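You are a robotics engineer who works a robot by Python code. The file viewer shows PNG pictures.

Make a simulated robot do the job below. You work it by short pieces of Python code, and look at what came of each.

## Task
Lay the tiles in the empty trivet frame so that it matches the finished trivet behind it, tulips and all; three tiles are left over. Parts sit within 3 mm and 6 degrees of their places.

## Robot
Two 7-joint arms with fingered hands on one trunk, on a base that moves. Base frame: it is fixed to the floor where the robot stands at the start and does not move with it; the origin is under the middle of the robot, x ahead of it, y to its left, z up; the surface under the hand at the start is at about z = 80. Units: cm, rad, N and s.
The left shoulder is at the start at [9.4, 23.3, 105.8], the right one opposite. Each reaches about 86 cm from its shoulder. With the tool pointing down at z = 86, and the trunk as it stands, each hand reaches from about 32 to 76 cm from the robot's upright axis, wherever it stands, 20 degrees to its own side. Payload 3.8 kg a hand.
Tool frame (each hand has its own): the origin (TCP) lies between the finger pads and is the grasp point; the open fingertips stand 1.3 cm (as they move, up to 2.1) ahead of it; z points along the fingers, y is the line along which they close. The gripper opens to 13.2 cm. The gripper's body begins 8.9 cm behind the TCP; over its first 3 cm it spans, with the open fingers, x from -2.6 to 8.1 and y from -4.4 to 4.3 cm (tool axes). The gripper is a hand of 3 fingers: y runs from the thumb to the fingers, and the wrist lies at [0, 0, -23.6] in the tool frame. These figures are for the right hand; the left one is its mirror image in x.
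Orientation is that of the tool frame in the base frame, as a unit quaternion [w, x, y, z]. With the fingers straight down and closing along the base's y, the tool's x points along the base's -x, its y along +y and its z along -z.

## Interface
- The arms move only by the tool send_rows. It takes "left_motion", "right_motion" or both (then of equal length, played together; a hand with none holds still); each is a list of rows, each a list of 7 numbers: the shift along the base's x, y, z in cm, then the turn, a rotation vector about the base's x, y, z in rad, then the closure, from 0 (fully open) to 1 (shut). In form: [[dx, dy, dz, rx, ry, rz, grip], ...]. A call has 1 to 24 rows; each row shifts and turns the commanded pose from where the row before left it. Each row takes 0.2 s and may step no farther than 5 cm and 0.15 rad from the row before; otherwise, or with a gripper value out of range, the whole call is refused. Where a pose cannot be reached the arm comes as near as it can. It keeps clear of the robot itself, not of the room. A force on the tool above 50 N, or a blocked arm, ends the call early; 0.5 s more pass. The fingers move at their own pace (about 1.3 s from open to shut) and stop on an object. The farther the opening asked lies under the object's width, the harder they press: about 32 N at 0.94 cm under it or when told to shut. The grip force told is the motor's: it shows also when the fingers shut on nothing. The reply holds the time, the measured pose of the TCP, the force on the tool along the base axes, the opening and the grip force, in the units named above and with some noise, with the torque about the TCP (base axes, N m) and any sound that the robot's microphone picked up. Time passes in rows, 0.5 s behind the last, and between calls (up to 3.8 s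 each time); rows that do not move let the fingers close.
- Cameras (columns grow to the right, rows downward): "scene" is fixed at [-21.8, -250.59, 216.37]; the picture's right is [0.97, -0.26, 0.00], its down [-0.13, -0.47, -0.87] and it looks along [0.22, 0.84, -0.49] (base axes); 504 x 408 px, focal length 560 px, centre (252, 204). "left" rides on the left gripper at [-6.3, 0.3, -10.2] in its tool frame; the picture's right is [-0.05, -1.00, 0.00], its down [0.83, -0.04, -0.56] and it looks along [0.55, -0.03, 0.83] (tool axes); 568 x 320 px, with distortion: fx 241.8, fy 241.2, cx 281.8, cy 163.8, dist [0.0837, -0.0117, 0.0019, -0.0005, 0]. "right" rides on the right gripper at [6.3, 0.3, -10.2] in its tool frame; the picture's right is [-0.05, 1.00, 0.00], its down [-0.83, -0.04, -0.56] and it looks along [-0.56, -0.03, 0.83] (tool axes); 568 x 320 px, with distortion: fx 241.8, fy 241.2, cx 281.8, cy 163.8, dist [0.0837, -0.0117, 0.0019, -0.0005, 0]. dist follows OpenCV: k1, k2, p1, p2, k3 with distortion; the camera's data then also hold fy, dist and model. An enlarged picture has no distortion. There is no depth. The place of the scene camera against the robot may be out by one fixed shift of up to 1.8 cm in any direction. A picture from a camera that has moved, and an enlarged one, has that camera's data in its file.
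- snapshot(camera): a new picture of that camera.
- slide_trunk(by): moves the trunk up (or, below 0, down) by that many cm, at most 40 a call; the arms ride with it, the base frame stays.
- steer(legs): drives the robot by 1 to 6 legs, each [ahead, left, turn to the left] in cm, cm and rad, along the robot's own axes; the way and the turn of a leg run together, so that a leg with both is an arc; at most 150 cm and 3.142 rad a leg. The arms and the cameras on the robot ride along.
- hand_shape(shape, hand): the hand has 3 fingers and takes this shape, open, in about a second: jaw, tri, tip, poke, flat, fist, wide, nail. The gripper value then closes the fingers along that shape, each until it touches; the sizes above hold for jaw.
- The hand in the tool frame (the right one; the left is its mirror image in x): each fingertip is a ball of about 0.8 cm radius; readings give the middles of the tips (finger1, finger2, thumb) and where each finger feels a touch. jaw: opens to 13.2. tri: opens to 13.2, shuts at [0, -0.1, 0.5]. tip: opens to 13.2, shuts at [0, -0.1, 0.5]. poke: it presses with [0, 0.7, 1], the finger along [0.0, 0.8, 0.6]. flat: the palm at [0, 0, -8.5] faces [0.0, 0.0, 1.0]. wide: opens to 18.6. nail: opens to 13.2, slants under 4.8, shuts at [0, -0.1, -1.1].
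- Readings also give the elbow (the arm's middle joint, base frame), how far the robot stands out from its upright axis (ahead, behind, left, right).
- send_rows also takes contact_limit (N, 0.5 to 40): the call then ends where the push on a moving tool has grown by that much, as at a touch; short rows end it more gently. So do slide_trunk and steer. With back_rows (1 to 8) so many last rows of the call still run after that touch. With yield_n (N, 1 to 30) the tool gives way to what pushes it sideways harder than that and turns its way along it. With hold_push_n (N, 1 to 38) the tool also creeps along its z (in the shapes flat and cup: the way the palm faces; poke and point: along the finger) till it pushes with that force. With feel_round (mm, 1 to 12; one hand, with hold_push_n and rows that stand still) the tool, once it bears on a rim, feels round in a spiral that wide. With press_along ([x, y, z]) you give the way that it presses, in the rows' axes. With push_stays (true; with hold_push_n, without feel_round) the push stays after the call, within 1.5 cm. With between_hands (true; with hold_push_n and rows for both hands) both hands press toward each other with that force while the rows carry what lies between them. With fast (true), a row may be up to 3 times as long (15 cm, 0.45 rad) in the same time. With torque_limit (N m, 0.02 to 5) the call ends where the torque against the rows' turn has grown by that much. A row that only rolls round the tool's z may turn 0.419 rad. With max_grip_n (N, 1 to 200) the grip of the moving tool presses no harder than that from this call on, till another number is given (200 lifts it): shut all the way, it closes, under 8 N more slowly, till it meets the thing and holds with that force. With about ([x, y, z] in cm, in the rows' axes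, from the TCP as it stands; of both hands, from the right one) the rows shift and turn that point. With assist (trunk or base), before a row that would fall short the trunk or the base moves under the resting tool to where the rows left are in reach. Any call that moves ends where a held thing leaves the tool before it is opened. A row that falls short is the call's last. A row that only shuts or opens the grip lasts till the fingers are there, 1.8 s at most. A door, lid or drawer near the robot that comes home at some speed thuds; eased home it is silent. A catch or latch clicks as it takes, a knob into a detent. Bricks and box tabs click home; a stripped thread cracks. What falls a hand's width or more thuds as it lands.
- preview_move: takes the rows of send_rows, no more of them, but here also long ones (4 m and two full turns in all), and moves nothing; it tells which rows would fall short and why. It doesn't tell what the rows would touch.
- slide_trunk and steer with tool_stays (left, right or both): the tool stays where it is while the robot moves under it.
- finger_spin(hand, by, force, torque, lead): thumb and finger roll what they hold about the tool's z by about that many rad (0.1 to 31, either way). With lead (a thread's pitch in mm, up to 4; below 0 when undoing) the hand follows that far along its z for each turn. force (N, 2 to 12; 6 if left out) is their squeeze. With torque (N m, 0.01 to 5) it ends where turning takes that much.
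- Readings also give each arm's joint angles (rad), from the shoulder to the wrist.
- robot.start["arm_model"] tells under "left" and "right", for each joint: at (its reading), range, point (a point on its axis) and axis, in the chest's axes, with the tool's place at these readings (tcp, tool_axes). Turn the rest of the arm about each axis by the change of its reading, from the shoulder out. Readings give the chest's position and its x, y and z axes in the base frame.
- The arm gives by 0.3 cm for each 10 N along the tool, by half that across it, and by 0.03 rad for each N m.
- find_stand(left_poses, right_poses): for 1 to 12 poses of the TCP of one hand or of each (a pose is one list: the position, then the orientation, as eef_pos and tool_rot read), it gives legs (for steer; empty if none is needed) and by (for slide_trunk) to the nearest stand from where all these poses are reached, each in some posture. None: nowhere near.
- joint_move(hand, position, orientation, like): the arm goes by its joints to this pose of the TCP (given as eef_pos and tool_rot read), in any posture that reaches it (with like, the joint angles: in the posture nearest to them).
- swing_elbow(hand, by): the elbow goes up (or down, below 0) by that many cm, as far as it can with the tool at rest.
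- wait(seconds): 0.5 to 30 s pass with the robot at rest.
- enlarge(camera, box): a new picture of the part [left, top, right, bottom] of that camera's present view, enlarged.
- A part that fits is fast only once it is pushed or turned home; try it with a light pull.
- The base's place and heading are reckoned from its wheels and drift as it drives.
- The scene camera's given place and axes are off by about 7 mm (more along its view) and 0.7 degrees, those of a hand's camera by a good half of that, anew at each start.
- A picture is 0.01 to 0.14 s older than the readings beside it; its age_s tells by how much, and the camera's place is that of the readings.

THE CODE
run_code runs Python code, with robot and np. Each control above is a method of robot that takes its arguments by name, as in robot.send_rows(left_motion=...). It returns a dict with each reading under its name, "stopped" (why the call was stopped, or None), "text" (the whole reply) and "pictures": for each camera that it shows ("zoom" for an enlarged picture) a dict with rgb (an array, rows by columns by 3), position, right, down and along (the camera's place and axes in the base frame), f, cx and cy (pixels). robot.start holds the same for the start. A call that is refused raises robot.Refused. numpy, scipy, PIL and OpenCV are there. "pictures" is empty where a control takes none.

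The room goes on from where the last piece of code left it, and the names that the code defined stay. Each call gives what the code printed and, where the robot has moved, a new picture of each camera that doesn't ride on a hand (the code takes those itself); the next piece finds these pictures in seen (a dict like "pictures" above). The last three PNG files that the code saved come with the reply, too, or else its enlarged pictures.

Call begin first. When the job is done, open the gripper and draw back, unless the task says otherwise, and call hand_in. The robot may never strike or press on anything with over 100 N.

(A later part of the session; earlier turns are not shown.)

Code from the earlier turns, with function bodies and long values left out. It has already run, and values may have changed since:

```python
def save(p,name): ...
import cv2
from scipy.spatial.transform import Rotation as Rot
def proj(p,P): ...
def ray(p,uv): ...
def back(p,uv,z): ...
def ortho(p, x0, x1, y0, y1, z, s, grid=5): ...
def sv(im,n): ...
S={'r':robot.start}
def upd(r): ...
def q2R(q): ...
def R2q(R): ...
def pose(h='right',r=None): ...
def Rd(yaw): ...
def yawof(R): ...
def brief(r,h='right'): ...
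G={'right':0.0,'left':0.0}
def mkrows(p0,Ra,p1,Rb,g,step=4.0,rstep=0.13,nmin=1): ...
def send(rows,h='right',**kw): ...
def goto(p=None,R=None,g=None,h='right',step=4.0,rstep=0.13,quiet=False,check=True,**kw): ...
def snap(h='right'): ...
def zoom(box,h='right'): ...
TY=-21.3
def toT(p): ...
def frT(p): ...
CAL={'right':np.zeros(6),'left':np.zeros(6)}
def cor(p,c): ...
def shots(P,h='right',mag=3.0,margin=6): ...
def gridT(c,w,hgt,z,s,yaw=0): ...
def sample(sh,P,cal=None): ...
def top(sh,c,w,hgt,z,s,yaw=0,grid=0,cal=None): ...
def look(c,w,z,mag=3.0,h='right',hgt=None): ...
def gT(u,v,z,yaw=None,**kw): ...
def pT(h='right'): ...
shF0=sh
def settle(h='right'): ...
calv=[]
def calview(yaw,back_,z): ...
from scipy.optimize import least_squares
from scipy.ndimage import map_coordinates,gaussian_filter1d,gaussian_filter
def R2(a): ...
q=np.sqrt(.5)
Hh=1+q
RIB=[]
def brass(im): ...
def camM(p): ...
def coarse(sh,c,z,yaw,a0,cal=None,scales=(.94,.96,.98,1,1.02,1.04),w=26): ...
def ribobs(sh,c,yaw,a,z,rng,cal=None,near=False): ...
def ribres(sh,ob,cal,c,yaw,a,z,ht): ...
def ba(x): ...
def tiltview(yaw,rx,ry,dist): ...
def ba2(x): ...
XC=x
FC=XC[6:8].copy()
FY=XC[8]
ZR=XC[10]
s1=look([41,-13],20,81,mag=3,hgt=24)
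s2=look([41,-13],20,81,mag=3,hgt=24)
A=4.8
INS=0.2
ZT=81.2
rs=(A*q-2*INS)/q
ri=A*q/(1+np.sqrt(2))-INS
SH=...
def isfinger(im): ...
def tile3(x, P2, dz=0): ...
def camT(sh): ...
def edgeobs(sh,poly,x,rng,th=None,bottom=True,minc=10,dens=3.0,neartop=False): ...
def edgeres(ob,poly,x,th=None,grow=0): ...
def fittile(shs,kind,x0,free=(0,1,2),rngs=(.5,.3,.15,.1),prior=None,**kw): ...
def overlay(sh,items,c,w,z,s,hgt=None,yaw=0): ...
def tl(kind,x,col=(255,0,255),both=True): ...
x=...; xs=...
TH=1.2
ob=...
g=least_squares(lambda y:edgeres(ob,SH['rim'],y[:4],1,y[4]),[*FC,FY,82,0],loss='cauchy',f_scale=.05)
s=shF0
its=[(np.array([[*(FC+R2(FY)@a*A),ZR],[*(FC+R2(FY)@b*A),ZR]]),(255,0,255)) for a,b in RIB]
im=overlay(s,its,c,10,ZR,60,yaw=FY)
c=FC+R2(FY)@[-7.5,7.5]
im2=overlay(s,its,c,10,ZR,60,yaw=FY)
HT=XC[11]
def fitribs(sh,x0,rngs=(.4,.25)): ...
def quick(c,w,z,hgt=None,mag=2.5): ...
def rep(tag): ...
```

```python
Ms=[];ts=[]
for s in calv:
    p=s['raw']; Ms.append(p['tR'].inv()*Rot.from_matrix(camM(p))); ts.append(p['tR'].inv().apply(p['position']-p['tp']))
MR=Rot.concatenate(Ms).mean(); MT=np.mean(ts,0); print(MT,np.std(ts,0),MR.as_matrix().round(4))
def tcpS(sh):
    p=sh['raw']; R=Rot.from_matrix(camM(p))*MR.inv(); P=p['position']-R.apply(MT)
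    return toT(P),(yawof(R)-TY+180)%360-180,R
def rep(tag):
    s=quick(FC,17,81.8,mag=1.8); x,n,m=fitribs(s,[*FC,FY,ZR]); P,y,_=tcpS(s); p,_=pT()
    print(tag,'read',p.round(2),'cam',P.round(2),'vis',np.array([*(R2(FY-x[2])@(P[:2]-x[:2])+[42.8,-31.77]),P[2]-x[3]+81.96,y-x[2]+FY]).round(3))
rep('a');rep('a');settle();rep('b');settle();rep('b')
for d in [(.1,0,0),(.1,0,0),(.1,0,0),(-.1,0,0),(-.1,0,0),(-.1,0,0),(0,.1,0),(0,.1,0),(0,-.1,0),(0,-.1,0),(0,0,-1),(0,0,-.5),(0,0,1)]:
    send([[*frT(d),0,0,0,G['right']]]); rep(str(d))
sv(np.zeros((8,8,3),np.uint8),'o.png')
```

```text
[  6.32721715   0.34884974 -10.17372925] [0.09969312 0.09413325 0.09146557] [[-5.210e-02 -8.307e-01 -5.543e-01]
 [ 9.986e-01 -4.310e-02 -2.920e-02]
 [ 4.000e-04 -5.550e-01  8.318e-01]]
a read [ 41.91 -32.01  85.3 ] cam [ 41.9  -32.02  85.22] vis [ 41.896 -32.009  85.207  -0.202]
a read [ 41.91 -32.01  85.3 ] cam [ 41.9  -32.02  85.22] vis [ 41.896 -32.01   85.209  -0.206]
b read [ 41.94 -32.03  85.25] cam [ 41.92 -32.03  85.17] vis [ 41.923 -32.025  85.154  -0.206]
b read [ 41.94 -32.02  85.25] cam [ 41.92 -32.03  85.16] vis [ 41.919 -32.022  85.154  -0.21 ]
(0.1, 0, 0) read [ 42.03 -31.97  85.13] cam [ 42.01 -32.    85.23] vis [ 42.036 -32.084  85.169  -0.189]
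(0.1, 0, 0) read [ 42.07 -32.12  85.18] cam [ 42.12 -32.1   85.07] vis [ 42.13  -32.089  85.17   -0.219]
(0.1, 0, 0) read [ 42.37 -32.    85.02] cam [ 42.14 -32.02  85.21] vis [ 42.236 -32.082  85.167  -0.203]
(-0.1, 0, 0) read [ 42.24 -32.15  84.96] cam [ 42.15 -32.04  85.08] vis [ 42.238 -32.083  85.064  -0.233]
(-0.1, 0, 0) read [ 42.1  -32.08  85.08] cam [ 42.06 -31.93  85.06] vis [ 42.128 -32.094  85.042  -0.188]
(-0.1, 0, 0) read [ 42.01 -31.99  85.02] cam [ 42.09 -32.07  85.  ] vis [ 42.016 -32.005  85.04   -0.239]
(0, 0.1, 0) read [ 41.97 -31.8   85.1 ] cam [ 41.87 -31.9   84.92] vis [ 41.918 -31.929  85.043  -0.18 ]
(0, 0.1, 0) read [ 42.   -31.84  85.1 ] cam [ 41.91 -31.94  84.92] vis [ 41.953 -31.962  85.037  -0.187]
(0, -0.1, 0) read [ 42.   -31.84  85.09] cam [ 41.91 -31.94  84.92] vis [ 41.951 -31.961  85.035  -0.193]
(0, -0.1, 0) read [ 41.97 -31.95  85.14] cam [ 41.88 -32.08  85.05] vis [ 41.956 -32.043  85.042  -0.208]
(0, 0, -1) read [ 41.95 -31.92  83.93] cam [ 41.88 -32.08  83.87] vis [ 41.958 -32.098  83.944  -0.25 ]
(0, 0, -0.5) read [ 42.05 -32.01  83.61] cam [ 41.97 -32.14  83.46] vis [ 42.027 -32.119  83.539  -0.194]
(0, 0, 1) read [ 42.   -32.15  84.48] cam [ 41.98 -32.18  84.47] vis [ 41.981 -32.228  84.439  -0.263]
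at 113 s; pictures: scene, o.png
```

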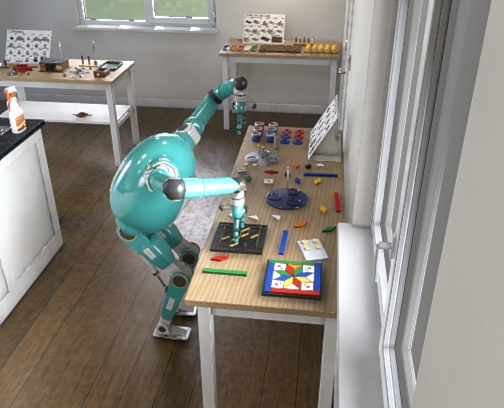

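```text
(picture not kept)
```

```python
def wrap(a): return (a+180)%360-180
def gap2g(w): return float(np.clip(1-w/13.2,0,1))
def nudge(d,dyaw=0,g=None,n=1,**kw):
    d=frT(np.array(d,float))/n; g=G['right'] if g is None else g
    return send([[*map(float,d),0,0,float(np.radians(dyaw)/n),g]]*n,**kw)
def comp(a,b): return np.array([*(np.array(a[:2])+R2(a[2])@np.array(b[:2],float)),a[2]+b[2]])
def inv(a): return np.array([*(-R2(-a[2])@np.array(a[:2],float)),-a[2]])
def level(yaw=None):
    # small correcting turn to upright
    p,R=pose(); y=yawof(R) if yaw is None else TY+yaw
    rv=(Rd(y)*R.inv()).as_rotvec(); return send([[0,0,0,*map(float,rv),G['right']]])
def looktile(kind,x,mag=None):
    P=np.vstack([tile3(x,SH[kind]*1.0),tile3(x,SH[kind],-TH)]); c=P.mean(0)
    P=np.vstack([P+[a,b,0] for a in(-.7,.7) for b in (-.7,.7)])
    uv=proj(cor(snap(),CAL['right']),frT(P)); uv=uv[np.isfinite(uv).all(1)]; ext=np.clip(uv,0,[568,320]); ext=ext.max(0)-ext.min(0)+12
    m=mag or float(np.clip(min(568*.89/ext[0],320*.89/ext[1]),2.0,6))
    return shots(frT(P),'right',m)
GR={'sq':[(0,0,0),(0,0,90),(0,0,180),(0,0,-90)],
    'rh':[(*(R2(a)@[x0,0]),a) for a,x0 in [(22.5,-.6),(-22.5,.6),(202.5,-.6),(157.5,.6)]],
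    'tr':[(0,-.15,0)],'bar':[(0,0,0),(0,0,180)]}
WID={'sq':4.4,'rh':3.0,'tr':2.05,'bar':2.2}
def hover(kind,x,gi,z=84.0,extra=2.0,show=True,rngs=(.8,.5,.3,.15,.1)):
    gr=GR[kind][gi] if np.isscalar(gi) else gi
    hp=comp(x,gr); gT(hp[0],hp[1],z,hp[2],g=gap2g(WID[kind]+extra),quiet=True); settle()
    s=looktile(kind,[*x[:3],ZT]); xx,info,_=fittile(s,kind,[*x[:3],ZT],rngs=rngs); P,y,R=tcpS(s)
    x4,info4,_=fittile(s,kind,xx,free=(0,1,2,3),rngs=(.15,.1))
    print('tile',xx.round(2),info,'free z',x4.round(2),'tcp',P.round(2),round(y,1),'tilt',toT(R.apply([0,0,1])).round(3),'J',S['r']['right_joint angles'])
    if show: sv(overlay(s,tl(kind,xx),xx[:2],24 if kind=='bar' else 12,ZT,20 if kind=='bar' else 36),'o.png')
    return xx,s
gT(40,-25,87,20,quiet=True)
xt,s=hover('sq',[37.93,-11.8,41],0)
```

```text
Traceback (most recent call last):
  File "code20", line 32, in <module>
    xt,s=hover('sq',[37.93,-11.8,41],0)
         ~~~~~^^^^^^^^^^^^^^^^^^^^^^^^^
  File "code20", line 25, in hover
    hp=comp(x,gr); gT(hp[0],hp[1],z,hp[2],g=gap2g(WID[kind]+extra),quiet=True); settle()
                   ~~^^^^^^^^^^^^^^^^^^^^^^^^^^^^^^^^^^^^^^^^^^^^^^^^^^^^^^^^^
  File "code7", line 51, in gT
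    return goto(frT([u,v,z]),None if yaw is None else (TY+yaw if np.isscalar(yaw) else yaw),**kw)
  File "code6", line 22, in goto
    raise RuntimeError('PREVIEW: '+pv)
RuntimeError: PREVIEW: right hand would fall short: row 4 (row 4: joint 2 at its end (1 is at the shoulder); short by 1.8 cm and 0.052 rad; another posture of the arm reaches the last pose; with assist the robot looks for a place from which the rows are in reach)
right fingertips at the last pose, as now bent (base frame): [[27.8, -19.3, 83.6], [30.0, -18.5, 83.6], [33.0, -30.4, 83.7]]
at 114 s; pictures: scene
```

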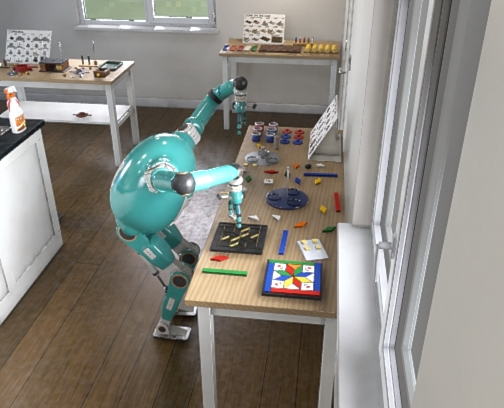

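```python
AM=robot.start['arm_model']['right']; J0=np.array(AM['at']); JR=np.array(AM['range']); JP=np.array(AM['point']); JA=np.array(AM['axis']); JA/=np.linalg.norm(JA,axis=1)[:,None]
def chest(r=None):
    r=r or S['r']; return np.array(r['chest position']),np.array(r['chest axes']).T
def fk(j,ch=None):
    cp,cR=ch or chest(); R=np.eye(3); t=np.zeros(3); pts=[]
    for i in range(7):
        pts.append(cp+cR@(R@JP[i]+t)); Ri=Rot.from_rotvec(JA[i]*(j[i]-J0[i])).as_matrix(); t=t+R@(JP[i]-Ri@JP[i]); R=R@Ri
    return cp+cR@(R@np.array(AM['tcp'])+t),cR@R@np.array(AM['tool_axes']).T,np.array(pts)
j=np.array(S['r']['right_joint angles']); print(j,fk(j)[0],pose()[0],fk(j)[2][3],S['r']['right_elbow'])
def ik(p,R,j0,j1=None,ch=None):
    def fn(j):
        P,M,_=fk(j,ch); return np.concatenate([P-p,Rot.from_matrix(M@R.as_matrix().T).as_rotvec()*20,[0 if j1 is None else (j[0]-j1)*20]])
    f=least_squares(fn,np.clip(j0,JR[:,0]+.01,JR[:,1]-.01),bounds=(JR[:,0],JR[:,1])); return f.x,np.sqrt(2*f.cost)
for tgt in [(37.9,-11.8,82),(42.7,-31.8,83),(62,-32,82),(74,-23,82)]:
    print(tgt); jj=j.copy()
    for j1 in [-.8,-.4,0,.4,.8,1.2,1.6,2.0,2.4]:
        jj,e=ik(frT(tgt),Rd(TY),jj,j1); print('  ',jj.round(2),round(e,2),toT(fk(jj)[2][3]).round(0))
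for nm,t_ in [('redbar',(87,8.3,82,90)),('green rh',(83,-18,82,0)),('w tri',(77,50,82,0))]:
    print(nm,robot.find_stand(right_poses=[[*map(float,frT(t_[:3])),*R2q(Rd(TY+t_[3]))]]))
```

```text
[-0.724  2.238  1.337  2.136  1.857 -1.361 -0.869] [ 28.36281964 -37.99318148  87.20227658] [ 28.39 -37.89  87.02] [  3.7810502 -54.0552736 116.2740056] [3.8, -53.89, 116.24]
(37.9, -11.8, 82)
   [-0.81  2.57  1.37  2.2   1.75 -1.16 -0.13] 1.57 [ 31. -42. 116.]
   [-0.45  2.57  0.99  2.26  1.88 -0.91 -0.21] 3.31 [ 28. -41. 121.]
   [-0.13  2.57  0.67  2.36  1.99 -0.71 -0.31] 6.31 [ 24. -41. 126.]
   [ 0.16  2.57  0.4   2.48  2.08 -0.57 -0.41] 9.95 [ 20. -41. 129.]
   [ 0.43  2.57  0.17  2.51  2.32 -0.56 -0.68] 13.95 [ 15. -42. 130.]
   [ 1.28  0.85 -0.55  2.33  1.37 -2.01 -0.07] 2.78 [ 33. -40.  90.]
   [ 1.6   0.99 -0.9   2.29  1.52 -1.8   0.04] 0.0 [ 36. -41.  99.]
   [ 2.    1.13 -1.39  2.3   1.62 -1.44  0.04] 0.0 [ 36. -41. 109.]
   [ 2.4   1.12 -1.86  2.3   1.72 -1.13  0.01] 0.0 [ 35. -39. 118.]
(42.7, -31.8, 83)
   [-0.8   2.15  1.22  2.02  1.79 -1.27 -0.75] 0.0 [ 21. -51. 115.]
   [-0.4   2.22  0.77  2.04  1.89 -1.15 -0.78] 0.0 [ 21. -49. 118.]
   [-0.    2.57  0.15  2.06  2.26 -0.78 -1.02] 0.09 [ 22. -42. 126.]
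   [ 0.35  2.16 -0.    2.22  1.91 -0.96 -0.84] 4.12 [ 16. -51. 120.]
   [ 0.85  1.2  -0.    2.17  1.41 -2.   -0.71] 1.78 [ 22. -52.  93.]
   [ 1.2   1.57 -0.58  2.14  1.63 -1.62 -0.66] 0.0 [ 22. -53. 105.]
   [ 1.6   1.68 -1.08  2.16  1.69 -1.44 -0.67] 0.0 [ 22. -53. 110.]
   [ 2.    1.71 -1.54  2.17  1.71 -1.34 -0.69] 0.0 [ 22. -52. 113.]
   [ 2.4   1.69 -2.01  2.16  1.74 -1.25 -0.7 ] 0.0 [ 22. -52. 116.]
(62, -32, 82)
   [-0.83  2.57  1.09  1.27  2.05 -1.14 -1.16] 2.76 [ 31. -42. 115.]
   [-0.53  2.57  0.66  1.46  2.25 -0.9  -1.2 ] 5.62 [ 29. -42. 119.]
   [-0.27  2.57  0.37  1.66  2.33 -0.71 -1.21] 9.69 [ 26. -41. 123.]
   [-0.03  2.57  0.14  1.83  2.35 -0.58 -1.21] 14.34 [ 23. -42. 126.]
   [ 1.11  0.83 -0.    1.66  0.86 -1.96 -1.18] 8.68 [ 29. -42.  87.]
   [ 1.3   0.84 -0.16  1.43  0.89 -2.01 -1.19] 3.13 [ 33. -41.  91.]
   [ 1.6   1.09 -0.79  1.27  1.36 -1.75 -1.08] 0.0 [ 35. -43. 101.]
   [ 2.    1.21 -1.54  1.28  1.77 -1.42 -1.08] 0.0 [ 35. -43. 110.]
   [ 2.4   1.11 -2.27  1.27  2.21 -1.12 -1.22] 0.0 [ 35. -39. 117.]
(74, -23, 82)
   [-0.92  2.57  1.26  1.33  1.9  -0.87 -1.03] 12.29 [ 31. -42. 113.]
   [-0.67  2.57  0.93  1.43  2.07 -0.74 -1.05] 14.58 [ 30. -42. 117.]
   [-0.45  2.57  0.67  1.56  2.18 -0.62 -1.06] 18.12 [ 28. -41. 121.]
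   [-0.24  2.57  0.45  1.7   2.24 -0.52 -1.07] 22.44 [ 26. -41. 124.]
   [-0.04  2.57  0.26  1.84  2.28 -0.45 -1.07] 27.22 [ 23. -41. 126.]
   [ 0.19  2.57  0.07  1.98  2.28 -0.39 -1.07] 32.21 [ 19. -42. 128.]
   [ 1.7   0.45 -0.    0.75  0.34 -1.82 -1.44] 3.74 [ 41. -26.  97.]
   [ 2.    0.37  0.82  0.19 -0.55 -1.6  -1.61] 1.49 [ 42. -23. 106.]
   [ 2.32  0.27  2.57  0.65 -2.27 -1.25 -1.82] 3.06 [ 41. -18. 111.]
redbar {'stopped': None, 'text': 'legs: [[15.0, 7.5, 0.0], [0.0, 0.0, 1.047]]\nby: 0.0', 'legs': [[15.0, 7.5, 0.0], [0.0, 0.0, 1.047]], 'by': 0.0, 'pictures': {}}
green rh {'stopped': None, 'text': 'legs: [[22.5, 0.0, 0.0], [0.0, 0.0, 0.524]]\nby: 10.0', 'legs': [[22.5, 0.0, 0.0], [0.0, 0.0, 0.524]], 'by': 10.0, 'pictures': {}}
w tri {'stopped': None, 'text': 'legs: [[15.0, 30.0, 0.0], [0.0, 0.0, 1.047]]\nby: 0.0', 'legs': [[15.0, 30.0, 0.0], [0.0, 0.0, 1.047]], 'by': 0.0, 'pictures': {}}
at 114 s; pictures: scene
```

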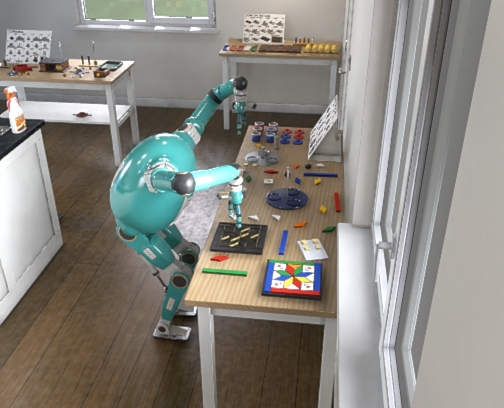

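```python
gT(44,-30,100,0)
jj,e=ik(frT([44,-30,100]),Rd(TY),np.array([2.1,1.7,-1.54,2.17,1.71,-1.34,-0.69]),2.2); print(jj.round(2),e)
r=upd(robot.joint_move(hand='right',position=[*map(float,frT([44,-30,100]))],orientation=R2q(Rd(TY)),like=[*map(float,jj)])); brief(r); print(r['right_joint angles'],r['right_elbow'])
ZS=87.5
def travel(u,v,z,yaw,g=None,zs=None,**kw):
    zs=ZS if zs is None else zs
    p,y=pT()
    if np.hypot(u-p[0],v-p[1])>3 or abs(wrap(yaw-y))>15:
        if p[2]<zs-.5: gT(p[0],p[1],zs,None,quiet=True,**kw); p,y=pT()
        # keep the yaw inside the wrist's range
        j7=S['r']['right_joint angles'][6]; d=wrap(yaw-y)
        cands=[d,d-360*np.sign(d)] if d!=0 else [0]
        d=cands[0] if abs(j7-np.radians(cands[0]))<2.75 or abs(j7-np.radians(cands[0]))<abs(j7-np.radians(cands[-1])) else cands[-1]
        n=int(np.ceil(abs(d)/150+1e-9)); zz=max(zs,z)
        for k in range(1,n+1):
            f=k/n; r=gT(p[0]+(u-p[0])*f,p[1]+(v-p[1])*f,p[2]+(zz-p[2])*f,y+d*f,g=g,quiet=True,**kw)
            if r['stopped']: raise RuntimeError('stopped: '+str(r['stopped']))
    r=gT(u,v,z,yaw,g=g,quiet=True,**kw)
    if r['stopped']: raise RuntimeError('stopped: '+str(r['stopped']))
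    return r
def hover(kind,x,gi,z=84.0,extra=2.0,show=True,rngs=(.8,.5,.3,.15,.1)):
    gr=GR[kind][gi] if np.isscalar(gi) else gi
    hp=comp(x,gr); travel(hp[0],hp[1],z,hp[2],g=gap2g(WID[kind]+extra)); settle()
    s=looktile(kind,[*x[:3],ZT]); xx,info,_=fittile(s,kind,[*x[:3],ZT],rngs=rngs); P,y,R=tcpS(s)
    x4,info4,_=fittile(s,kind,xx,free=(0,1,2,3),rngs=(.15,.1))
    print('tile',xx.round(2),info,'free z',x4.round(2),'tcp',P.round(2),round(y,1),'tilt',toT(R.apply([0,0,1])).round(3),'J',S['r']['right_joint angles'])
    if show: sv(overlay(s,tl(kind,xx),xx[:2],24 if kind=='bar' else 12,ZT,20 if kind=='bar' else 36),'o.png')
    return xx,s
xt,s=hover('sq',[37.93,-11.8,41],0)
```

```text
t=115 right pos [ 29.89 -44.12 100.39] yaw -21.3 z [ 0.001  0.008 -1.   ] F [-0.1, 0.4, 0.1] gap 10.32 gf 0.1  
[ 2.2   1.64 -1.24  1.97  1.98 -1.79 -0.69] 1.744240590343656e-12
t=121 right pos [ 30.08 -44.02  99.91] yaw -21.5 z [ 0.     0.002 -1.   ] F [-0.4, -0.5, 0.7] gap 10.32 gf 0.1  
[2.145, 1.625, -1.154, 1.957, 1.979, -1.82, -0.672] [3.71, -56.19, 115.11]
tile [ 37.93 -11.8   41.18  81.2 ] {'n': 52, 'med': 0.011, 'edges': [13, 13, 13, 13]} free z [ 37.9  -11.82  41.1   81.26] tcp [ 37.83 -12.11  83.92] 40.8 tilt [ 0.005  0.001 -1.   ] J [1.962, 1.15, -1.278, 2.307, 1.658, -1.511, -0.679]
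at 124 s; pictures: scene, o.png
```

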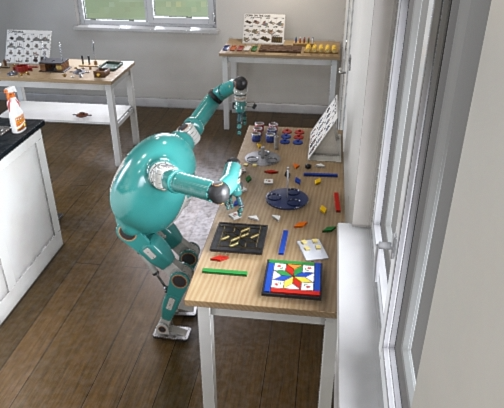

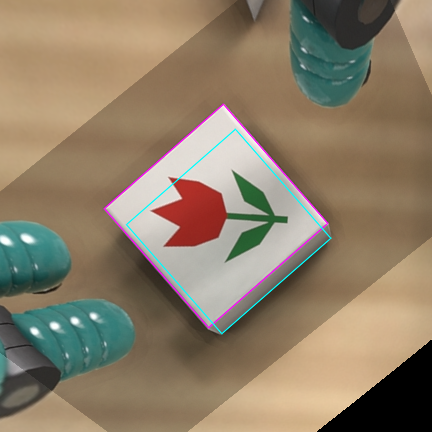

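```python
def rel(kind,x,free=(0,1,2,3),rngs=(.4,.25,.15,.1)):
    """tile pose seen now, and tool pose, from one picture"""
    s=looktile(kind,x); xx,info,_=fittile(s,kind,x,free=free,rngs=rngs); P,y,R=tcpS(s); return xx,info,P,y,s
def align(kind,x,gr,dz,tol=.08,it=4,verbose=True):
    x=np.array(x,float)
    for k in range(it+1):
        x,info,P,y,s=rel(kind,x); hp=comp(x,gr); d=np.array([hp[0]-P[0],hp[1]-P[1],x[3]+dz-P[2]]); dy=wrap(hp[2]-y)
        if verbose: print(' align',x.round(2),info['med'],info['edges'],'d',d.round(2),round(dy,1))
        if k==it or (np.abs(d).max()<tol and abs(dy)<1): break
        nudge(d,dy,n=max(1,int(np.ceil(max(np.linalg.norm(d)/1.5,abs(dy)/6)))))
    return x,s
xt,s=align('sq',xt,GR['sq'][0],1.0,tol=.15)
r=nudge([0,0,-1.5],n=10,contact_limit=2.5); brief(r); print(r['text'])
x,info,P,y,s=rel('sq',xt); print(x,P,P[2]-x[3])
r=nudge([0,0,.5]); brief(r)
x,info,P,y,s=rel('sq',xt); print(x,P,P[2]-x[3]); save(s['raw'],'o.png')
```

```text
align [ 37.9  -11.82  41.1   81.26] 0.013 [13, 13, 13, 13] d [ 0.07  0.29 -1.66] 0.3
 align [ 37.99 -11.76  41.25  81.18] 0.006 [13, 13, 13, 13] d [-0.    0.01  0.08] -0.1
t=127 right pos [ 30.97 -24.64  81.63] yaw 19.9 z [ 0.004  0.001 -1.   ] F [-0.1, -0.5, 1.4] gap 6.41 gf 0.1 STOP: stopped in row 6 (right hand): the force on the tool changed by as much as was asked; the commanded pose now lies on the row's line, as far along as the tool got
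clock: 126.9
left_eef_pos: [44.67, 16.07, 108.6]
left_tool_rot: [0.0, 0.184, 0.983, 0.0]
left_ft_force: [-0.8, -0.6, 0.0]
left_ft_torque: [0.03, -0.02, -0.02]
left_finger_gap: 13.19
left_grasp_force: 0.0
left_shape: jaw
left_fingertips: [[-1.21, 7.42, 0.44], [1.25, 7.41, 0.49], [0.04, -7.52, 0.32]]
left_joint angles: [2.491, 1.751, -1.223, 2.025, -0.929, 2.011, -0.59]
left_elbow: [36.83, 41.38, 117.86]
right_eef_pos: [30.97, -24.64, 81.63]
right_tool_rot: [0.002, -0.173, 0.985, 0.0]
right_ft_force: [-0.1, -0.5, 1.4]
right_ft_torque: [0.02, 0.02, -0.02]
right_finger_gap: 6.41
right_grasp_force: 0.1
right_shape: jaw
right_fingertips: [[1.25, 3.99, 0.53], [-1.19, 4.0, 0.48], [0.03, -4.12, 0.42]]
right_touch: [[1.36, 4.15, 1.4], -, -]
right_joint angles: [1.913, 1.121, -1.309, 2.302, 1.585, -1.487, -0.677]
right_elbow: [18.7, -51.91, 107.78]
right joints allow a turn about the tool's z of: [3.665, -2.269]
trunk travel left (down, up): [-35.1, 13.0]
robot x, y, heading: [0.08, 0.14, -0.372]
stands out: [44.5, 28.0, 58.6, 48.0]
chest position: [4.22, -1.69, 105.0]
chest axes: [[0.8155, -0.3171, -0.4842], [0.3624, 0.932, 0.0], [0.4513, -0.1755, 0.8749]]
stopped in row 6 (right hand): the force on the tool changed by as much as was asked; the commanded pose now lies on the row's line, as far along as the tool got
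[ 37.88308229 -11.73794773  41.29557351  81.27028652] [ 37.86959069 -11.72238727  81.44133098] 0.1710444557176487
t=127 right pos [ 31.04 -24.8   81.97] yaw 20.0 z [ 0.008 -0.001 -1.   ] F [-0.6, 0.7, 0.7] gap 6.38 gf 0.2  
[ 37.83605541 -11.79137736  41.17631942  81.22442557] [ 37.85203196 -11.85936228  81.81984845] 0.595422877369387
at 127 s; pictures: scene, o.png
```

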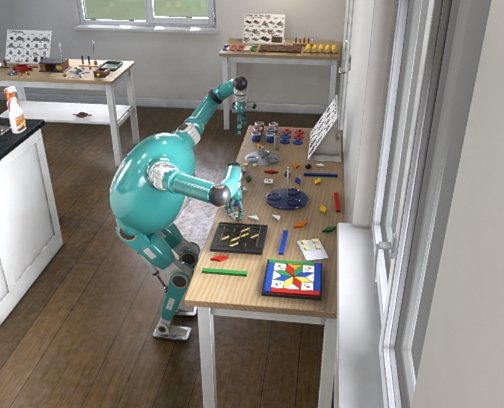

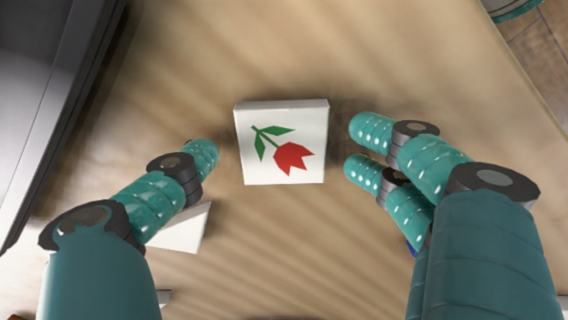

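```python
def grip(f=6,w=None):
    r=send([[0,0,0,0,0,0,1.0]],max_grip_n=f)
    for i in range(4):
        if r['right_grasp_force']>.7*f: break
        r=send([[0,0,0,0,0,0,1.0]]*3)
    print('grip',r['right_finger_gap'],r['right_grasp_force'],r['right_fingertips'],r.get('right_touch'),r['right_ft_force']); return r
def inhand(kind,xh,s=None,free=(0,1,2,3,4,5),rngs=(.35,.2,.12,.1),show=False):
    """xh: tile pose in the level hand frame (dx,dy,dyaw,dz,tilt_x,tilt_y)"""
    P,y=pT() if s is None else tcpS(s)[:2]
    def W(P,y): return np.array([*comp([P[0],P[1],y],xh),P[2]+xh[3],*(R2(y)@np.array(xh[4:6],float))])
    if s is None: s=looktile(kind,W(P,y)); P,y,_=tcpS(s)
    x,info,_=fittile(s,kind,W(P,y),free=free,rngs=rngs,prior=[1,1,10,.15,3,3],neartop=True)
    h=np.array([*comp(inv([P[0],P[1],y]),x),x[3]-P[2],*(R2(-y)@x[4:6])]); h[2]=xh[2]+wrap(h[2]-xh[2])
    if show: sv(overlay(s,tl(kind,x),x[:2],24 if kind=='bar' else 8,x[3],25 if kind=='bar' else 60),'o.png')
    return h,x,info,s
r=grip(6)
h,x,info,s=inhand('sq',[0,0,0,-.6,0,0]); print(h.round(2),info)
r=nudge([0,0,3],n=4); brief(r); print(r['right_fingertips'],r.get('right_touch'))
h,x,info,s=inhand('sq',h,show=True); print(h.round(2),info)
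```

```text
grip 3.92 6.1 [[1.16, 2.74, 0.44], [-1.15, 2.74, 0.51], [0.01, -2.91, 0.42]] [[1.14, 2.2, 0.66], [-1.16, 2.17, 0.72], [-0.02, -2.22, 0.74]] [-0.1, 0.3, 0.5]
[ 0.07  0.02 -0.22 -0.65 -0.14 -0.85] {'n': 50, 'med': 0.004, 'edges': [3, 23, 8, 13]}
t=130 right pos [ 31.13 -24.79  84.97] yaw 20.1 z [ 0.007 -0.003 -1.   ] F [1.1, 0.2, -1.0] gap 4.01 gf 5.8  
[[1.16, 2.74, 0.44], [-1.15, 2.74, 0.51], [0.01, -2.91, 0.42]] [[1.29, 2.17, 0.64], [-1.1, 2.2, 0.71], [-0.03, -2.11, 0.73]]
[ 0.08  0.03 -0.17 -0.65 -0.33 -0.52] {'n': 42, 'med': 0.002, 'edges': [7, 13, 9, 13]}
at 130 s; pictures: scene, o.png
```

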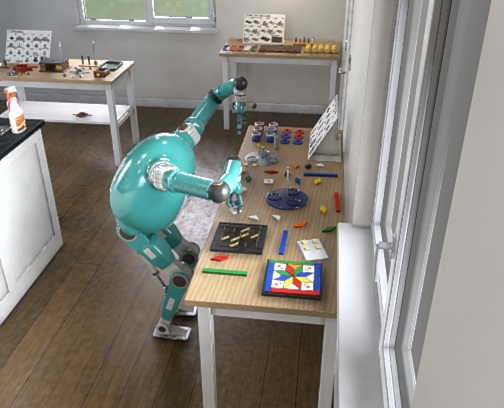

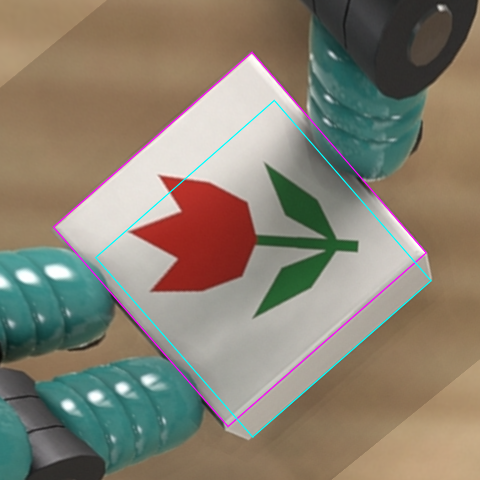

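```python
# rim size from views fitted on the ribs
rs_=[]
for s_ in calv[:11]:
    xf,n,m=fitribs(s_,[*FC,FY,ZR]); ob=edgeobs(s_,SH['rim'],xf,.25,bottom=False,dens=1)
    if not ob: continue
    res=edgeres(ob,SH['rim'],xf)
    for o,r_ in zip(ob,res):
        E=SH['rim'][(o[0]+1)%4]-SH['rim'][o[0]]; n_=R2(xf[2])@np.array([E[1],-E[0]])/np.linalg.norm(E); rs_.append((n_@o[3][:2]/-o[3][2],r_))
rs_=np.array(rs_); g=least_squares(lambda y:rs_[:,1]-y[0]-y[1]*rs_[:,0],[0,0],loss='cauchy',f_scale=.02); print('rim',g.x,np.median(abs(g.fun)),len(rs_))
RIMH=11.55+g.x[0]; RIMZ=g.x[1]
SH['rim']=np.array([[1,1],[-1,1],[-1,-1],[1,-1]])*RIMH
CELL={}
for k in range(4):
    CELL['sq%d'%(45+90*k)]=('sq',np.array([*(R2(90*k)@[A*(q+.5)]*1 if False else R2(90*k)@np.array([A*(q+.5)]*2)),90*k]))
    CELL['tr%d'%(90*k)]=('tr',np.array([*(R2(90*k)@[A*Hh-A*q/(1+np.sqrt(2)),0]),90*k+90]))
    CELL['bar%d'%(90*k)]=('bar',np.array([*(R2(90*k)@[A*Hh+1.3,1.3]),90*k+90]))
for k in range(8):
    th_=22.5+45*k; CELL['rh%d'%int(th_)]=('rh',np.array([*(R2(th_)@[A*np.cos(np.pi/8),0]),th_]))
PLACED={}; UP=0.5
FR=np.array([42.78,-31.77,-1.45,81.93])
def hidden(C,P,prisms,m=.05):
    """P (n,3) T-frame points hidden by prisms [(poly,x)]"""
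    out=np.zeros(len(P),bool)
    for poly,x in prisms:
        E=np.roll(poly,-1,0)-poly; E=E/np.linalg.norm(E,axis=1)[:,None]; N=np.stack([E[:,1],-E[:,0]],1)
        for zz in np.linspace(x[3]-TH,x[3],7):
            ok=zz>P[:,2]-.02; Q=C+(P-C)*((zz-C[2])/(P[:,2]-C[2]))[:,None]; X=(Q[:,:2]-x[:2])@R2(x[2])
            out|=ok&(((X[:,None]-poly[None])*N[None]).sum(-1).max(1)<m)
    return out
def placedW(F,name): k,p=PLACED[name]; return np.array([*comp(F,p),F[3]+UP])
def fitframe(sh,F0,held=None,rngs=(.35,.2,.12),usetiles=True,skip=()):
    F=np.array(F0,float); C=camT(sh); M=camM(cor(sh['raw'],CAL['right']))
    for rng in rngs:
        hp=[] if held is None else [(SH[held[0]],held[1])]
        pp=[(SH[PLACED[n][0]],placedW(F,n)) for n in PLACED]
        o=ribobs(sh,F[:2],F[2],A,F[3],max(rng,.22))
        if len(o):
            D=toT(o[:,2:5]@M.T); P=C+D*((F[3]-C[2])/D[:,2])[:,None]; o=o[~(hidden(C,P,hp,.35)|hidden(C,P,pp,.3))]
        def vis(ob,z,pr,m):
            if not ob: return ob
            P=np.array([b[2]+b[3] for b in ob]); k=~hidden(C,P,pr,m); return [b for b,kk in zip(ob,k) if kk]
        ro=vis(edgeobs(sh,SH['rim'],[*F[:3],F[3]+RIMZ],rng,bottom=False,dens=1.2),0,hp+pp,.3)
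        to=[]
        if usetiles:
            for n in PLACED:
                if n in skip: continue
                ob=vis(edgeobs(sh,SH[PLACED[n][0]],placedW(F,n),min(rng,.2),bottom=False,dens=1.2,minc=15),0,hp,.3)
                if ob: to.append((n,ob))
        def parts(y):
            return [ribres(sh,o,CAL['right'],y[:2],y[2],A,y[3],HT) if len(o) else np.zeros(0),
                    edgeres(ro,SH['rim'],[*y[:3],y[3]+RIMZ]) if ro else np.zeros(0),
                    np.concatenate([edgeres(ob,SH[PLACED[n][0]],placedW(y,n)) for n,ob in to]+[np.zeros(0)])]
        def fn(y):
            a,b,c=parts(y); return np.concatenate([a,b,.6*c,(y-F0)*[.01,.01,.005,.05]])
        F=least_squares(fn,F,loss='cauchy',f_scale=max(.02,rng/6)).x
    return F,[(len(p),round(float(np.median(abs(p))),3) if len(p) else 0) for p in parts(F)]
def frameitems(F,col=(255,0,255)):
    return [(np.array([[*(F[:2]+R2(F[2])@a*A),F[3]],[*(F[:2]+R2(F[2])@b*A),F[3]]]),col) for a,b in RIB]+[(tile3([*F[:3],F[3]+RIMZ],SH['rim']),col)]
def lookall(mag=2.4):
    # whole useful part of the view
    p=snap(); out=[zoom(b) for b in [(60,0,297,133),(271,0,508,133),(60,110,297,243),(271,110,508,243),(190,70,380,177)]]
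    return {'raw':p,'z':out,'h':'right'}
SYM={'sq':360,'rh':180,'tr':360,'bar':180}
def measure(name,h,show=False,F0=None,rngs=(.35,.2,.12)):
    global FR
    kind,cp=CELL[name]; s=lookall(); P,y,R=tcpS(s)
    h2,x,info,_=inhand(kind,h,s,rngs=(.2,.12,.1))
    F,fi=fitframe(s,FR if F0 is None else F0,(kind,x),rngs=rngs); tg=comp(F,cp)
    xb=tile3(x,[[0,0]],-TH)[0]; dyaw=(tg[2]-x[2]+SYM[kind]/2)%SYM[kind]-SYM[kind]/2
    e=tg[:2]-xb[:2]; above=xb[2]-F[3]
    print(' meas err',e.round(3),'dyaw %.2f above %.2f tilt'%(dyaw,above),x[4:6].round(1),'| h',h2.round(2),info['edges'],info['med'],'| F',F.round(2),fi)
    if show:
        sv(overlay(s,frameitems(F)+tl(kind,x,(0,255,0))[:1]+[(tile3([*tg,F[3]],SH[kind]),(255,255,0))],tg[:2],24 if kind=='bar' else 14,F[3],28 if kind=='bar' else 40),'o.png')
    return dict(h=h2,x=x,F=F,e=e,dyaw=dyaw,above=above,P=P,y=y,s=s,xb=xb)
def over(name,h,flip=0,above=2.0):
    kind,cp=CELL[name]; tg=comp(FR,cp); tg[2]+=flip; hp=comp(tg,inv(h[:3]))
    travel(hp[0],hp[1],FR[3]+above+TH-h[3],hp[2],step=3); settle()
over('sq45',h); m=measure('sq45',h,show=True)
```

```text
rim [-0.02782891 -0.15207157] 0.031269380322720114 652
 meas err [ 0.069 -0.157] dyaw 0.45 above 2.02 tilt [-0.5  1.4] | h [ 0.04  0.07 -0.46 -0.53 -0.54  1.35] [5, 13, 8, 12] 0.002 | F [ 42.77 -31.8   -1.37  82.05] [(83, 0.012), (24, 0.01), (0, 0)]
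at 134 s; pictures: scene, o.png
```

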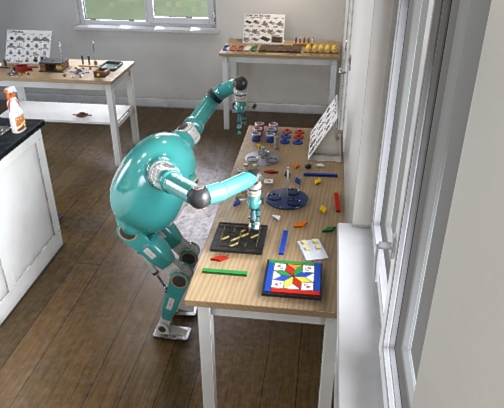

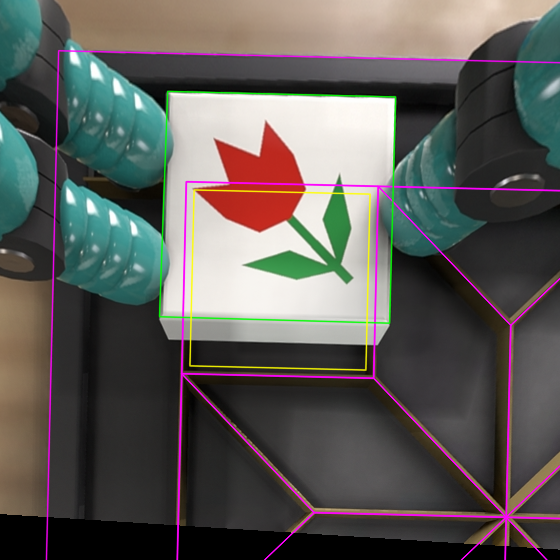

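```python
def peak(g,j,w):
    a=max(1,j-w); b=min(len(g)-1,j+w+1); j=a+int(np.argmax(g[a:b])); y0,y1,y2=g[j-1:j+2]
    return j+float(np.clip(.5*(y0-y2)/(y0-2*y1+y2-1e-9),-.5,.5))
def ribobs(sh,c,yaw,a,z,rng,cal=None,near=False):
    cal=CAL[sh['h']] if cal is None else cal
    pc=cor(sh['raw'],cal); C=toT(pc['position']); M=camM(pc)
    t=np.arange(-rng,rng+1e-6,.01)+.06; rec=[];Ps=[]
    for i,(A_0,B) in enumerate(RIB):
        A_=c+R2(yaw)@A_0*a;B_=c+R2(yaw)@B*a; e=(B_-A_)/np.linalg.norm(B_-A_); n=np.array([-e[1],e[0]])
        for f in np.linspace(.28,.8,6):
            X=A_+f*(B_-A_); sg=1 if n@(X-C[:2])>0 else -1
            if near: sg=-sg
            P=X+sg*n*t[:,None,None]+e*np.linspace(-.12,.12,5)[None,:,None]
            Ps.append(np.concatenate([P,np.full(P.shape[:-1]+(1,),z)],-1)); rec.append((i,sg,X,sg*n))
    Ps=np.array(Ps); im=sample(sh,frT(Ps.reshape(-1,3)).reshape(len(Ps),-1,3),cal).reshape(Ps.shape).astype(float).mean(2)
    g=-gaussian_filter1d(brass(im),2.5,axis=1,order=1); gl=-gaussian_filter1d(im[...,0]-im[...,2],1.5,axis=1,order=1); out=[]
    for k,(i,sg,X,n) in enumerate(rec):
        j=int(np.argmax(g[k]))
        if 3<j<len(t)-4 and g[k,j]>.005 and im[k].max(-1).min()>5 and isfinger(im[k]).sum()<3:
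            jj=peak(gl[k],j-3,7); P=frT([*(X+n*(t[0]+jj*.01)),z]); d=M.T@(P-pc['position']); out.append([i,sg,*(d/np.linalg.norm(d))])
    return np.array(out)
def edgeobs(sh,poly,x,rng,th=None,bottom=True,minc=10,dens=3.0,neartop=False):
    th=TH if th is None else th
    C=camT(sh); t=np.arange(-rng-.1,rng+.1+1e-6,.0125); rec=[];Ps=[]
    for i in range(len(poly)):
        a,b=poly[i],poly[(i+1)%len(poly)]; L=np.linalg.norm(b-a); e=(b-a)/L; n=np.array([e[1],-e[0]])
        for f in np.linspace(.35/L,1-.35/L,max(4,int(L*dens))):
            X=a+f*(b-a); X3,N3=tile3(x,[X,X+n]); N3=N3-X3; view=N3@(C-X3)/(C[2]-X3[2])
            lv=[0] if view<0.0 else (([-th] if bottom else [])+([0] if neartop and view>.12 else []))
            for dz in lv:
                P=(X+n*t[:,None,None]+e*np.linspace(-.08,.08,3)[None,:,None]).reshape(-1,2)
                Ps.append(tile3(x,P,dz)); rec.append((i,dz,X,n,view))
    if not Ps: return []
    Ps=np.array(Ps); im=sample(sh,frT(Ps.reshape(-1,3)).reshape(Ps.shape)).reshape(len(Ps),len(t),3,3).astype(float).mean(2)
    cs=np.log(im+12); ch=np.stack([cs[...,0]-cs[...,1],cs[...,2]-cs[...,1],.45*cs.mean(-1)],-1)*100
    g=np.linalg.norm(gaussian_filter1d(ch,2,axis=1,order=1),axis=-1)*5; gl=np.linalg.norm(gaussian_filter1d(im,1.3,axis=1,order=1),axis=-1); out=[]
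    for k,(i,dz,X,n,view) in enumerate(rec):
        w=g[k]*np.exp(-.5*(t/(rng*1.0))**2); w[:8]=0;w[-8:]=0; j=int(np.argmax(w))
        if j<=8 or j>=len(t)-9 or g[k,j]<minc or im[k].max(-1).min()<3: continue
        if isfinger(im[k,max(0,j-12):j+13]).sum()>3: continue
        P=tile3(x,[X+n*(t[0]+peak(gl[k],j,3)*.0125)],dz)[0]; out.append((i,dz!=0,C,P-C))
    return out
views=calv+[m['s']]
F0s=[fitribs(s_,[*FC,FY,ZR])[0] for s_ in calv]+[m['F']]
RO=[ribobs(s_,F[:2],F[2],A,F[3],.22) for s_,F in zip(views,F0s)]
EO=[edgeobs(s_,SH['rim'],[*F[:3],F[3]+RIMZ],.2,bottom=False,dens=1) for s_,F in zip(views,F0s)]
def big(y):
    out=[]; cal=CAL['right'].copy()
    for k,s_ in enumerate(views[:-1]):
        F=y[3+4*k:7+4*k]; out.append(ribres(s_,RO[k],cal,F[:2],F[2],A,F[3],y[0]))
        if EO[k]: out.append(edgeres(EO[k],SH['rim'],[*F[:3],F[3]+y[1]],1,y[2]))
    return np.concatenate(out)
g=least_squares(big,np.concatenate([[.06,0,0],*F0s[:-1]]),loss='cauchy',f_scale=.02); print(g.x[:3],np.median(abs(g.fun))); print(g.x[3:].reshape(-1,4).mean(0),g.x[3:].reshape(-1,4).std(0))
obs=RO[:-1]; f=least_squares(ba2,XC,loss='soft_l1',f_scale=.05); print(f.x.round(4),XC.round(4))
for s_,o,F in zip(calv,RO,F0s):
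    def f6(y): 
        c=CAL['right'].copy(); c[3:5]+=y[4:6]; return ribres(s_,o,c,y[:2],y[2],A,y[3],y[6])
    gg=least_squares(f6,[*F,0,0,.06],loss='cauchy',f_scale=.02); print(gg.x[3:].round(4),np.median(abs(gg.fun)).round(4),round(camT(s_)[2]))
```

```text
[ 0.07070013 -0.15548725  0.01173729] 0.012269896436792077
[ 42.73170903 -31.78143505  -1.40229356  81.93231902] [0.05348216 0.04445048 0.0813256  0.06743216]
[-2.13000e-02  8.65000e-02  1.48600e-01  7.80000e-03  3.40000e-03
 -1.15000e-02  4.27457e+01 -3.17863e+01 -1.46860e+00  4.80010e+00
  8.18918e+01  6.93000e-02] [-2.26000e-02  1.20400e-01  1.15500e-01  9.00000e-03  3.70000e-03
 -1.25000e-02  4.27330e+01 -3.17770e+01 -1.42620e+00  4.80690e+00
  8.18817e+01  1.15400e-01]
[ 8.21343e+01 -6.00000e-03  4.80000e-03  5.55000e-02] 0.0048 102
[ 8.20213e+01 -4.90000e-03  4.00000e-03  5.79000e-02] 0.0042 102
[ 8.20419e+01 -5.70000e-03  5.70000e-03  5.41000e-02] 0.0038 102
[ 8.20533e+01 -5.30000e-03  4.70000e-03  8.34000e-02] 0.0064 114
[ 8.21331e+01 -7.80000e-03  4.50000e-03  5.28000e-02] 0.0036 101
[ 8.19883e+01 -6.50000e-03  7.10000e-03  6.12000e-02] 0.006 100
[ 8.19766e+01 -6.10000e-03  5.30000e-03  6.62000e-02] 0.0056 103
[ 8.19273e+01 -7.70000e-03  6.50000e-03  5.93000e-02] 0.0042 102
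[ 8.20166e+01 -6.30000e-03  4.00000e-03  7.78000e-02] 0.0064 112
[ 8.21791e+01 -5.80000e-03  9.10000e-03  6.55000e-02] 0.0065 110
[ 8.19725e+01 -6.10000e-03  1.10000e-03  8.26000e-02] 0.0085 97
[ 8.19054e+01 -8.30000e-03  2.80000e-03  6.43000e-02] 0.0049 105
[ 8.22064e+01 -1.43000e-02 -3.70000e-03  3.42000e-02] 0.017 99
[ 8.19789e+01 -7.00000e-03  6.60000e-03  5.77000e-02] 0.007 101
[ 8.21872e+01 -5.70000e-03  6.80000e-03  8.12000e-02] 0.0062 102
[ 8.19626e+01 -8.50000e-03  5.50000e-03  6.63000e-02] 0.0041 105
[ 8.19851e+01 -4.50000e-03  4.70000e-03  6.95000e-02] 0.006 102
[ 8.19777e+01 -7.10000e-03  6.00000e-03  5.64000e-02] 0.0042 102
at 134 s; pictures: none, as the robot has not moved
```

```python
idx=[i for i in range(len(calv)) if i!=12]
def shift(s_,d):
    p=dict(s_['raw']); p['position']=p['position']+d[:3]; R=Rot.from_rotvec(d[3:6])
    for k in('right','down','along'): p[k]=R.apply(p[k])
    return {'raw':p,'h':'right','z':[]}
def big2(y,intr=False):
    out=[]
    for n,k in enumerate(idx):
        d=y[17+6*n:23+6*n]; s_=shift(calv[k],d); o=RO[k].copy()
        o[:,2]*=1+y[14]; o[:,3]*=1+y[14]; 
        out.append(ribres(s_,o,y[:6],y[6:8],y[8],y[9],y[10],y[11])/.02)
        out.append(d[:3]/.06); out.append(d[3:]/.002)
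    out.append(y[:3]/.4); out.append(y[3:6]/.007); out.append(y[12:14]); out.append(y[15:17]); out.append([y[14]/(.02 if intr else 1e-5)])
    return np.concatenate(out)
for intr in (True,False):
    y0=np.concatenate([XC[:11],[.06,0,0,0,0,0],np.zeros(6*len(idx))])
    f=least_squares(big2,y0,args=(intr,),loss='soft_l1',f_scale=1.5,x_scale='jac'); print(f.x[:15].round(4),np.median(abs(f.fun))*.02); print(f.x[17:].reshape(-1,6).std(0).round(4))
Y=f.x
```

```text
[-1.26800e-01 -1.96800e-01  9.21900e-01  2.70000e-03  7.30000e-03
 -1.04000e-02  4.27631e+01 -3.18105e+01 -1.43920e+00  4.67020e+00
  8.17452e+01  6.62000e-02  0.00000e+00  0.00000e+00  1.10000e-03] 0.007019133702978242
[0.0568 0.0621 0.166  0.0017 0.0011 0.0008]
[-1.26900e-01 -2.02400e-01  9.21900e-01  2.50000e-03  7.30000e-03
 -1.04000e-02  4.27633e+01 -3.18105e+01 -1.44000e+00  4.66490e+00
  8.17491e+01  6.60000e-02 -0.00000e+00 -0.00000e+00  0.00000e+00] 0.007094824536466843
[0.0569 0.0628 0.167  0.0017 0.0011 0.0007]
at 134 s; pictures: none, as the robot has not moved
```

```python
def big2(y,intr=False):
    out=[]
    for n,k in enumerate(idx):
        d=y[17+6*n:23+6*n]; s_=shift(calv[k],d); o=RO[k].copy()
        o[:,2]*=1+y[14]; o[:,3]*=1+y[14]; Hc=cor(s_['raw'],y[:6])['position'][2]-y[10]
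        out.append(ribres(s_,o,y[:6],y[6:8],y[8],y[9],y[10],y[11])/Hc/.001/(1+y[14]))
        out.append(d[:3]/.06); out.append(d[3:]/.002)
    out.append(y[:3]/.4); out.append(y[3:6]/.007); out.append(y[12:14]); out.append(y[15:17]); out.append([y[14]/(.02 if intr else 1e-5)])
    return np.concatenate(out)
for intr in (True,False):
    y0=np.concatenate([XC[:11],[.06,0,0,0,0,0],np.zeros(6*len(idx))])
    f=least_squares(big2,y0,args=(intr,),loss='soft_l1',f_scale=1.5,x_scale='jac'); print(f.x[:15].round(4).tolist(),np.median(abs(f.fun))); print(f.x[17:].reshape(-1,6).std(0).round(4))
Y=f.x
```

```text
[-0.132, -0.0571, 0.1252, 0.0028, 0.0072, -0.0104, 42.7309, -31.8035, -1.4402, 4.8298, 81.8061, 0.0678, 0.0, -0.0, 0.0017] 0.3290505729737981
[0.0521 0.0516 0.0704 0.0017 0.0011 0.0008]
[-0.1324, -0.0649, 0.1156, 0.0026, 0.0072, -0.0104, 42.7309, -31.8037, -1.4405, 4.8231, 81.8125, 0.0674, 0.0, -0.0, 0.0] 0.33280749727342024
[0.0524 0.0525 0.0705 0.0017 0.0011 0.0008]
at 134 s; pictures: none, as the robot has not moved
```

```python
CAL['right']=Y[:6].copy(); A=4.82; HT=.065; ZR=81.81; FC=Y[6:8].copy(); FY=Y[8]; FR=np.array([*FC,FY,ZR])
F0s=[fitribs(calv[k],FR)[0] for k in idx]; views=[calv[k] for k in idx]
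RO=[ribobs(s_,F[:2],F[2],A,F[3],.22) for s_,F in zip(views,F0s)]
EO=[edgeobs(s_,SH['rim'],F,.25,bottom=False,dens=1) for s_,F in zip(views,F0s)]
def rimf(y): return np.concatenate([edgeres(o,SH['rim'],[*F[:3],F[3]+y[0]],1,y[1]) for o,F in zip(EO,F0s) if o])
g=least_squares(rimf,[0,0],loss='cauchy',f_scale=.02); print('rim',g.x,RIMH+g.x[1],np.median(abs(g.fun)))
RIMZ=g.x[0]; RIMH+=g.x[1]; SH['rim']=np.array([[1,1],[-1,1],[-1,-1],[1,-1]])*RIMH
def mkshapes(ins):
    rs=(A*q-2*ins)/q; ri=A*q/(1+np.sqrt(2))-ins
    SH['sq']=np.array([[1,1],[-1,1],[-1,-1],[1,-1]])*(A/2-ins)
    SH['rh']=np.array([[rs*np.cos(np.pi/8),0],[0,rs*np.sin(np.pi/8)],[-rs*np.cos(np.pi/8),0],[0,-rs*np.sin(np.pi/8)]])
    SH['tr']=np.array([[0,ri*np.sqrt(2)],[-ri*(1+np.sqrt(2)),-ri],[ri*(1+np.sqrt(2)),-ri]])
def mkcells(bw=1.3):
    for k in range(4):
        CELL['sq%d'%(45+90*k)]=('sq',np.array([*(R2(90*k)@np.array([A*(q+.5)]*2)),90*k]))
        CELL['tr%d'%(90*k)]=('tr',np.array([*(R2(90*k)@[A*Hh-A*q/(1+np.sqrt(2)),0]),90*k+90]))
        CELL['bar%d'%(90*k)]=('bar',np.array([*(R2(90*k)@[A*Hh+bw,bw]),90*k+90]))
    for k in range(8):
        th_=22.5+45*k; CELL['rh%d'%int(th_)]=('rh',np.array([*(R2(th_)@[A*np.cos(np.pi/8),0]),th_]))
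mkshapes(.2); mkcells()
for kind,x0 in [('sq',[37.9,-11.8,41,81.2]),('tr',[47.4,-12.7,-24,81.2])]:
    for s_ in (s1,s2):
        x,info,ob=fittile(s_,kind,x0,neartop=True)
        g=least_squares(lambda y:edgeres(ob,SH[kind],[*y[:3],81.2],y[3],y[4]),[*x[:3],TH,0],loss='cauchy',f_scale=.02); print(kind,' th,grow',g.x.round(3),np.median(abs(g.fun)).round(4),sum(o[1] for o in ob))
s_=lookall(); P,y,_=tcpS(s_); x0=np.array([*comp([P[0],P[1],y],h),P[2]-.62])
x,info,ob=fittile(s_,'sq',x0,free=(0,1,2,3),neartop=True); print(x,x[3]-P[2],info)
g=least_squares(lambda y_:edgeres(ob,SH['sq'],[*y_[:3],P[2]-.62],y_[3],y_[4]),[*x[:3],TH,0],loss='cauchy',f_scale=.02); print(' th,grow',g.x.round(3),np.median(abs(g.fun)).round(4),sum(o[1] for o in ob))
m=measure('sq45',h,show=True)
```

```text
rim [-0.05889184  0.00702118] 11.52919227545076 0.017640209975736454
sq  th,grow [ 3.7774e+01 -1.1823e+01  4.1163e+01  1.0780e+00  1.9000e-02] 0.0022 26
sq  th,grow [ 3.7976e+01 -1.1899e+01  4.1009e+01  1.0610e+00  4.0000e-03] 0.0017 26
tr  th,grow [ 4.7323e+01 -1.2694e+01 -2.3950e+01  1.0350e+00  2.4000e-02] 0.0021 19
tr  th,grow [ 4.7482e+01 -1.2771e+01 -2.3970e+01  1.0410e+00  1.7000e-02] 0.0019 17
[ 48.62400415 -26.0553069   -1.56254271  85.06681476] -0.7336571473882145 {'n': 37, 'med': 0.001, 'edges': [4, 13, 8, 12]}
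 th,grow [ 4.8557e+01 -2.6052e+01 -1.5640e+00  1.1870e+00 -2.4000e-02] 0.0012 13
 meas err [ 0.06  -0.149] dyaw 0.24 above 1.96 tilt [-0.1  0.5] | h [ 0.   -0.   -0.25 -0.7  -0.07  0.49] [4, 13, 8, 12] 0.001 | F [ 42.71 -31.87  -1.38  81.94] [(83, 0.009), (27, 0.012), (0, 0)]
at 134 s; pictures: o.png
```

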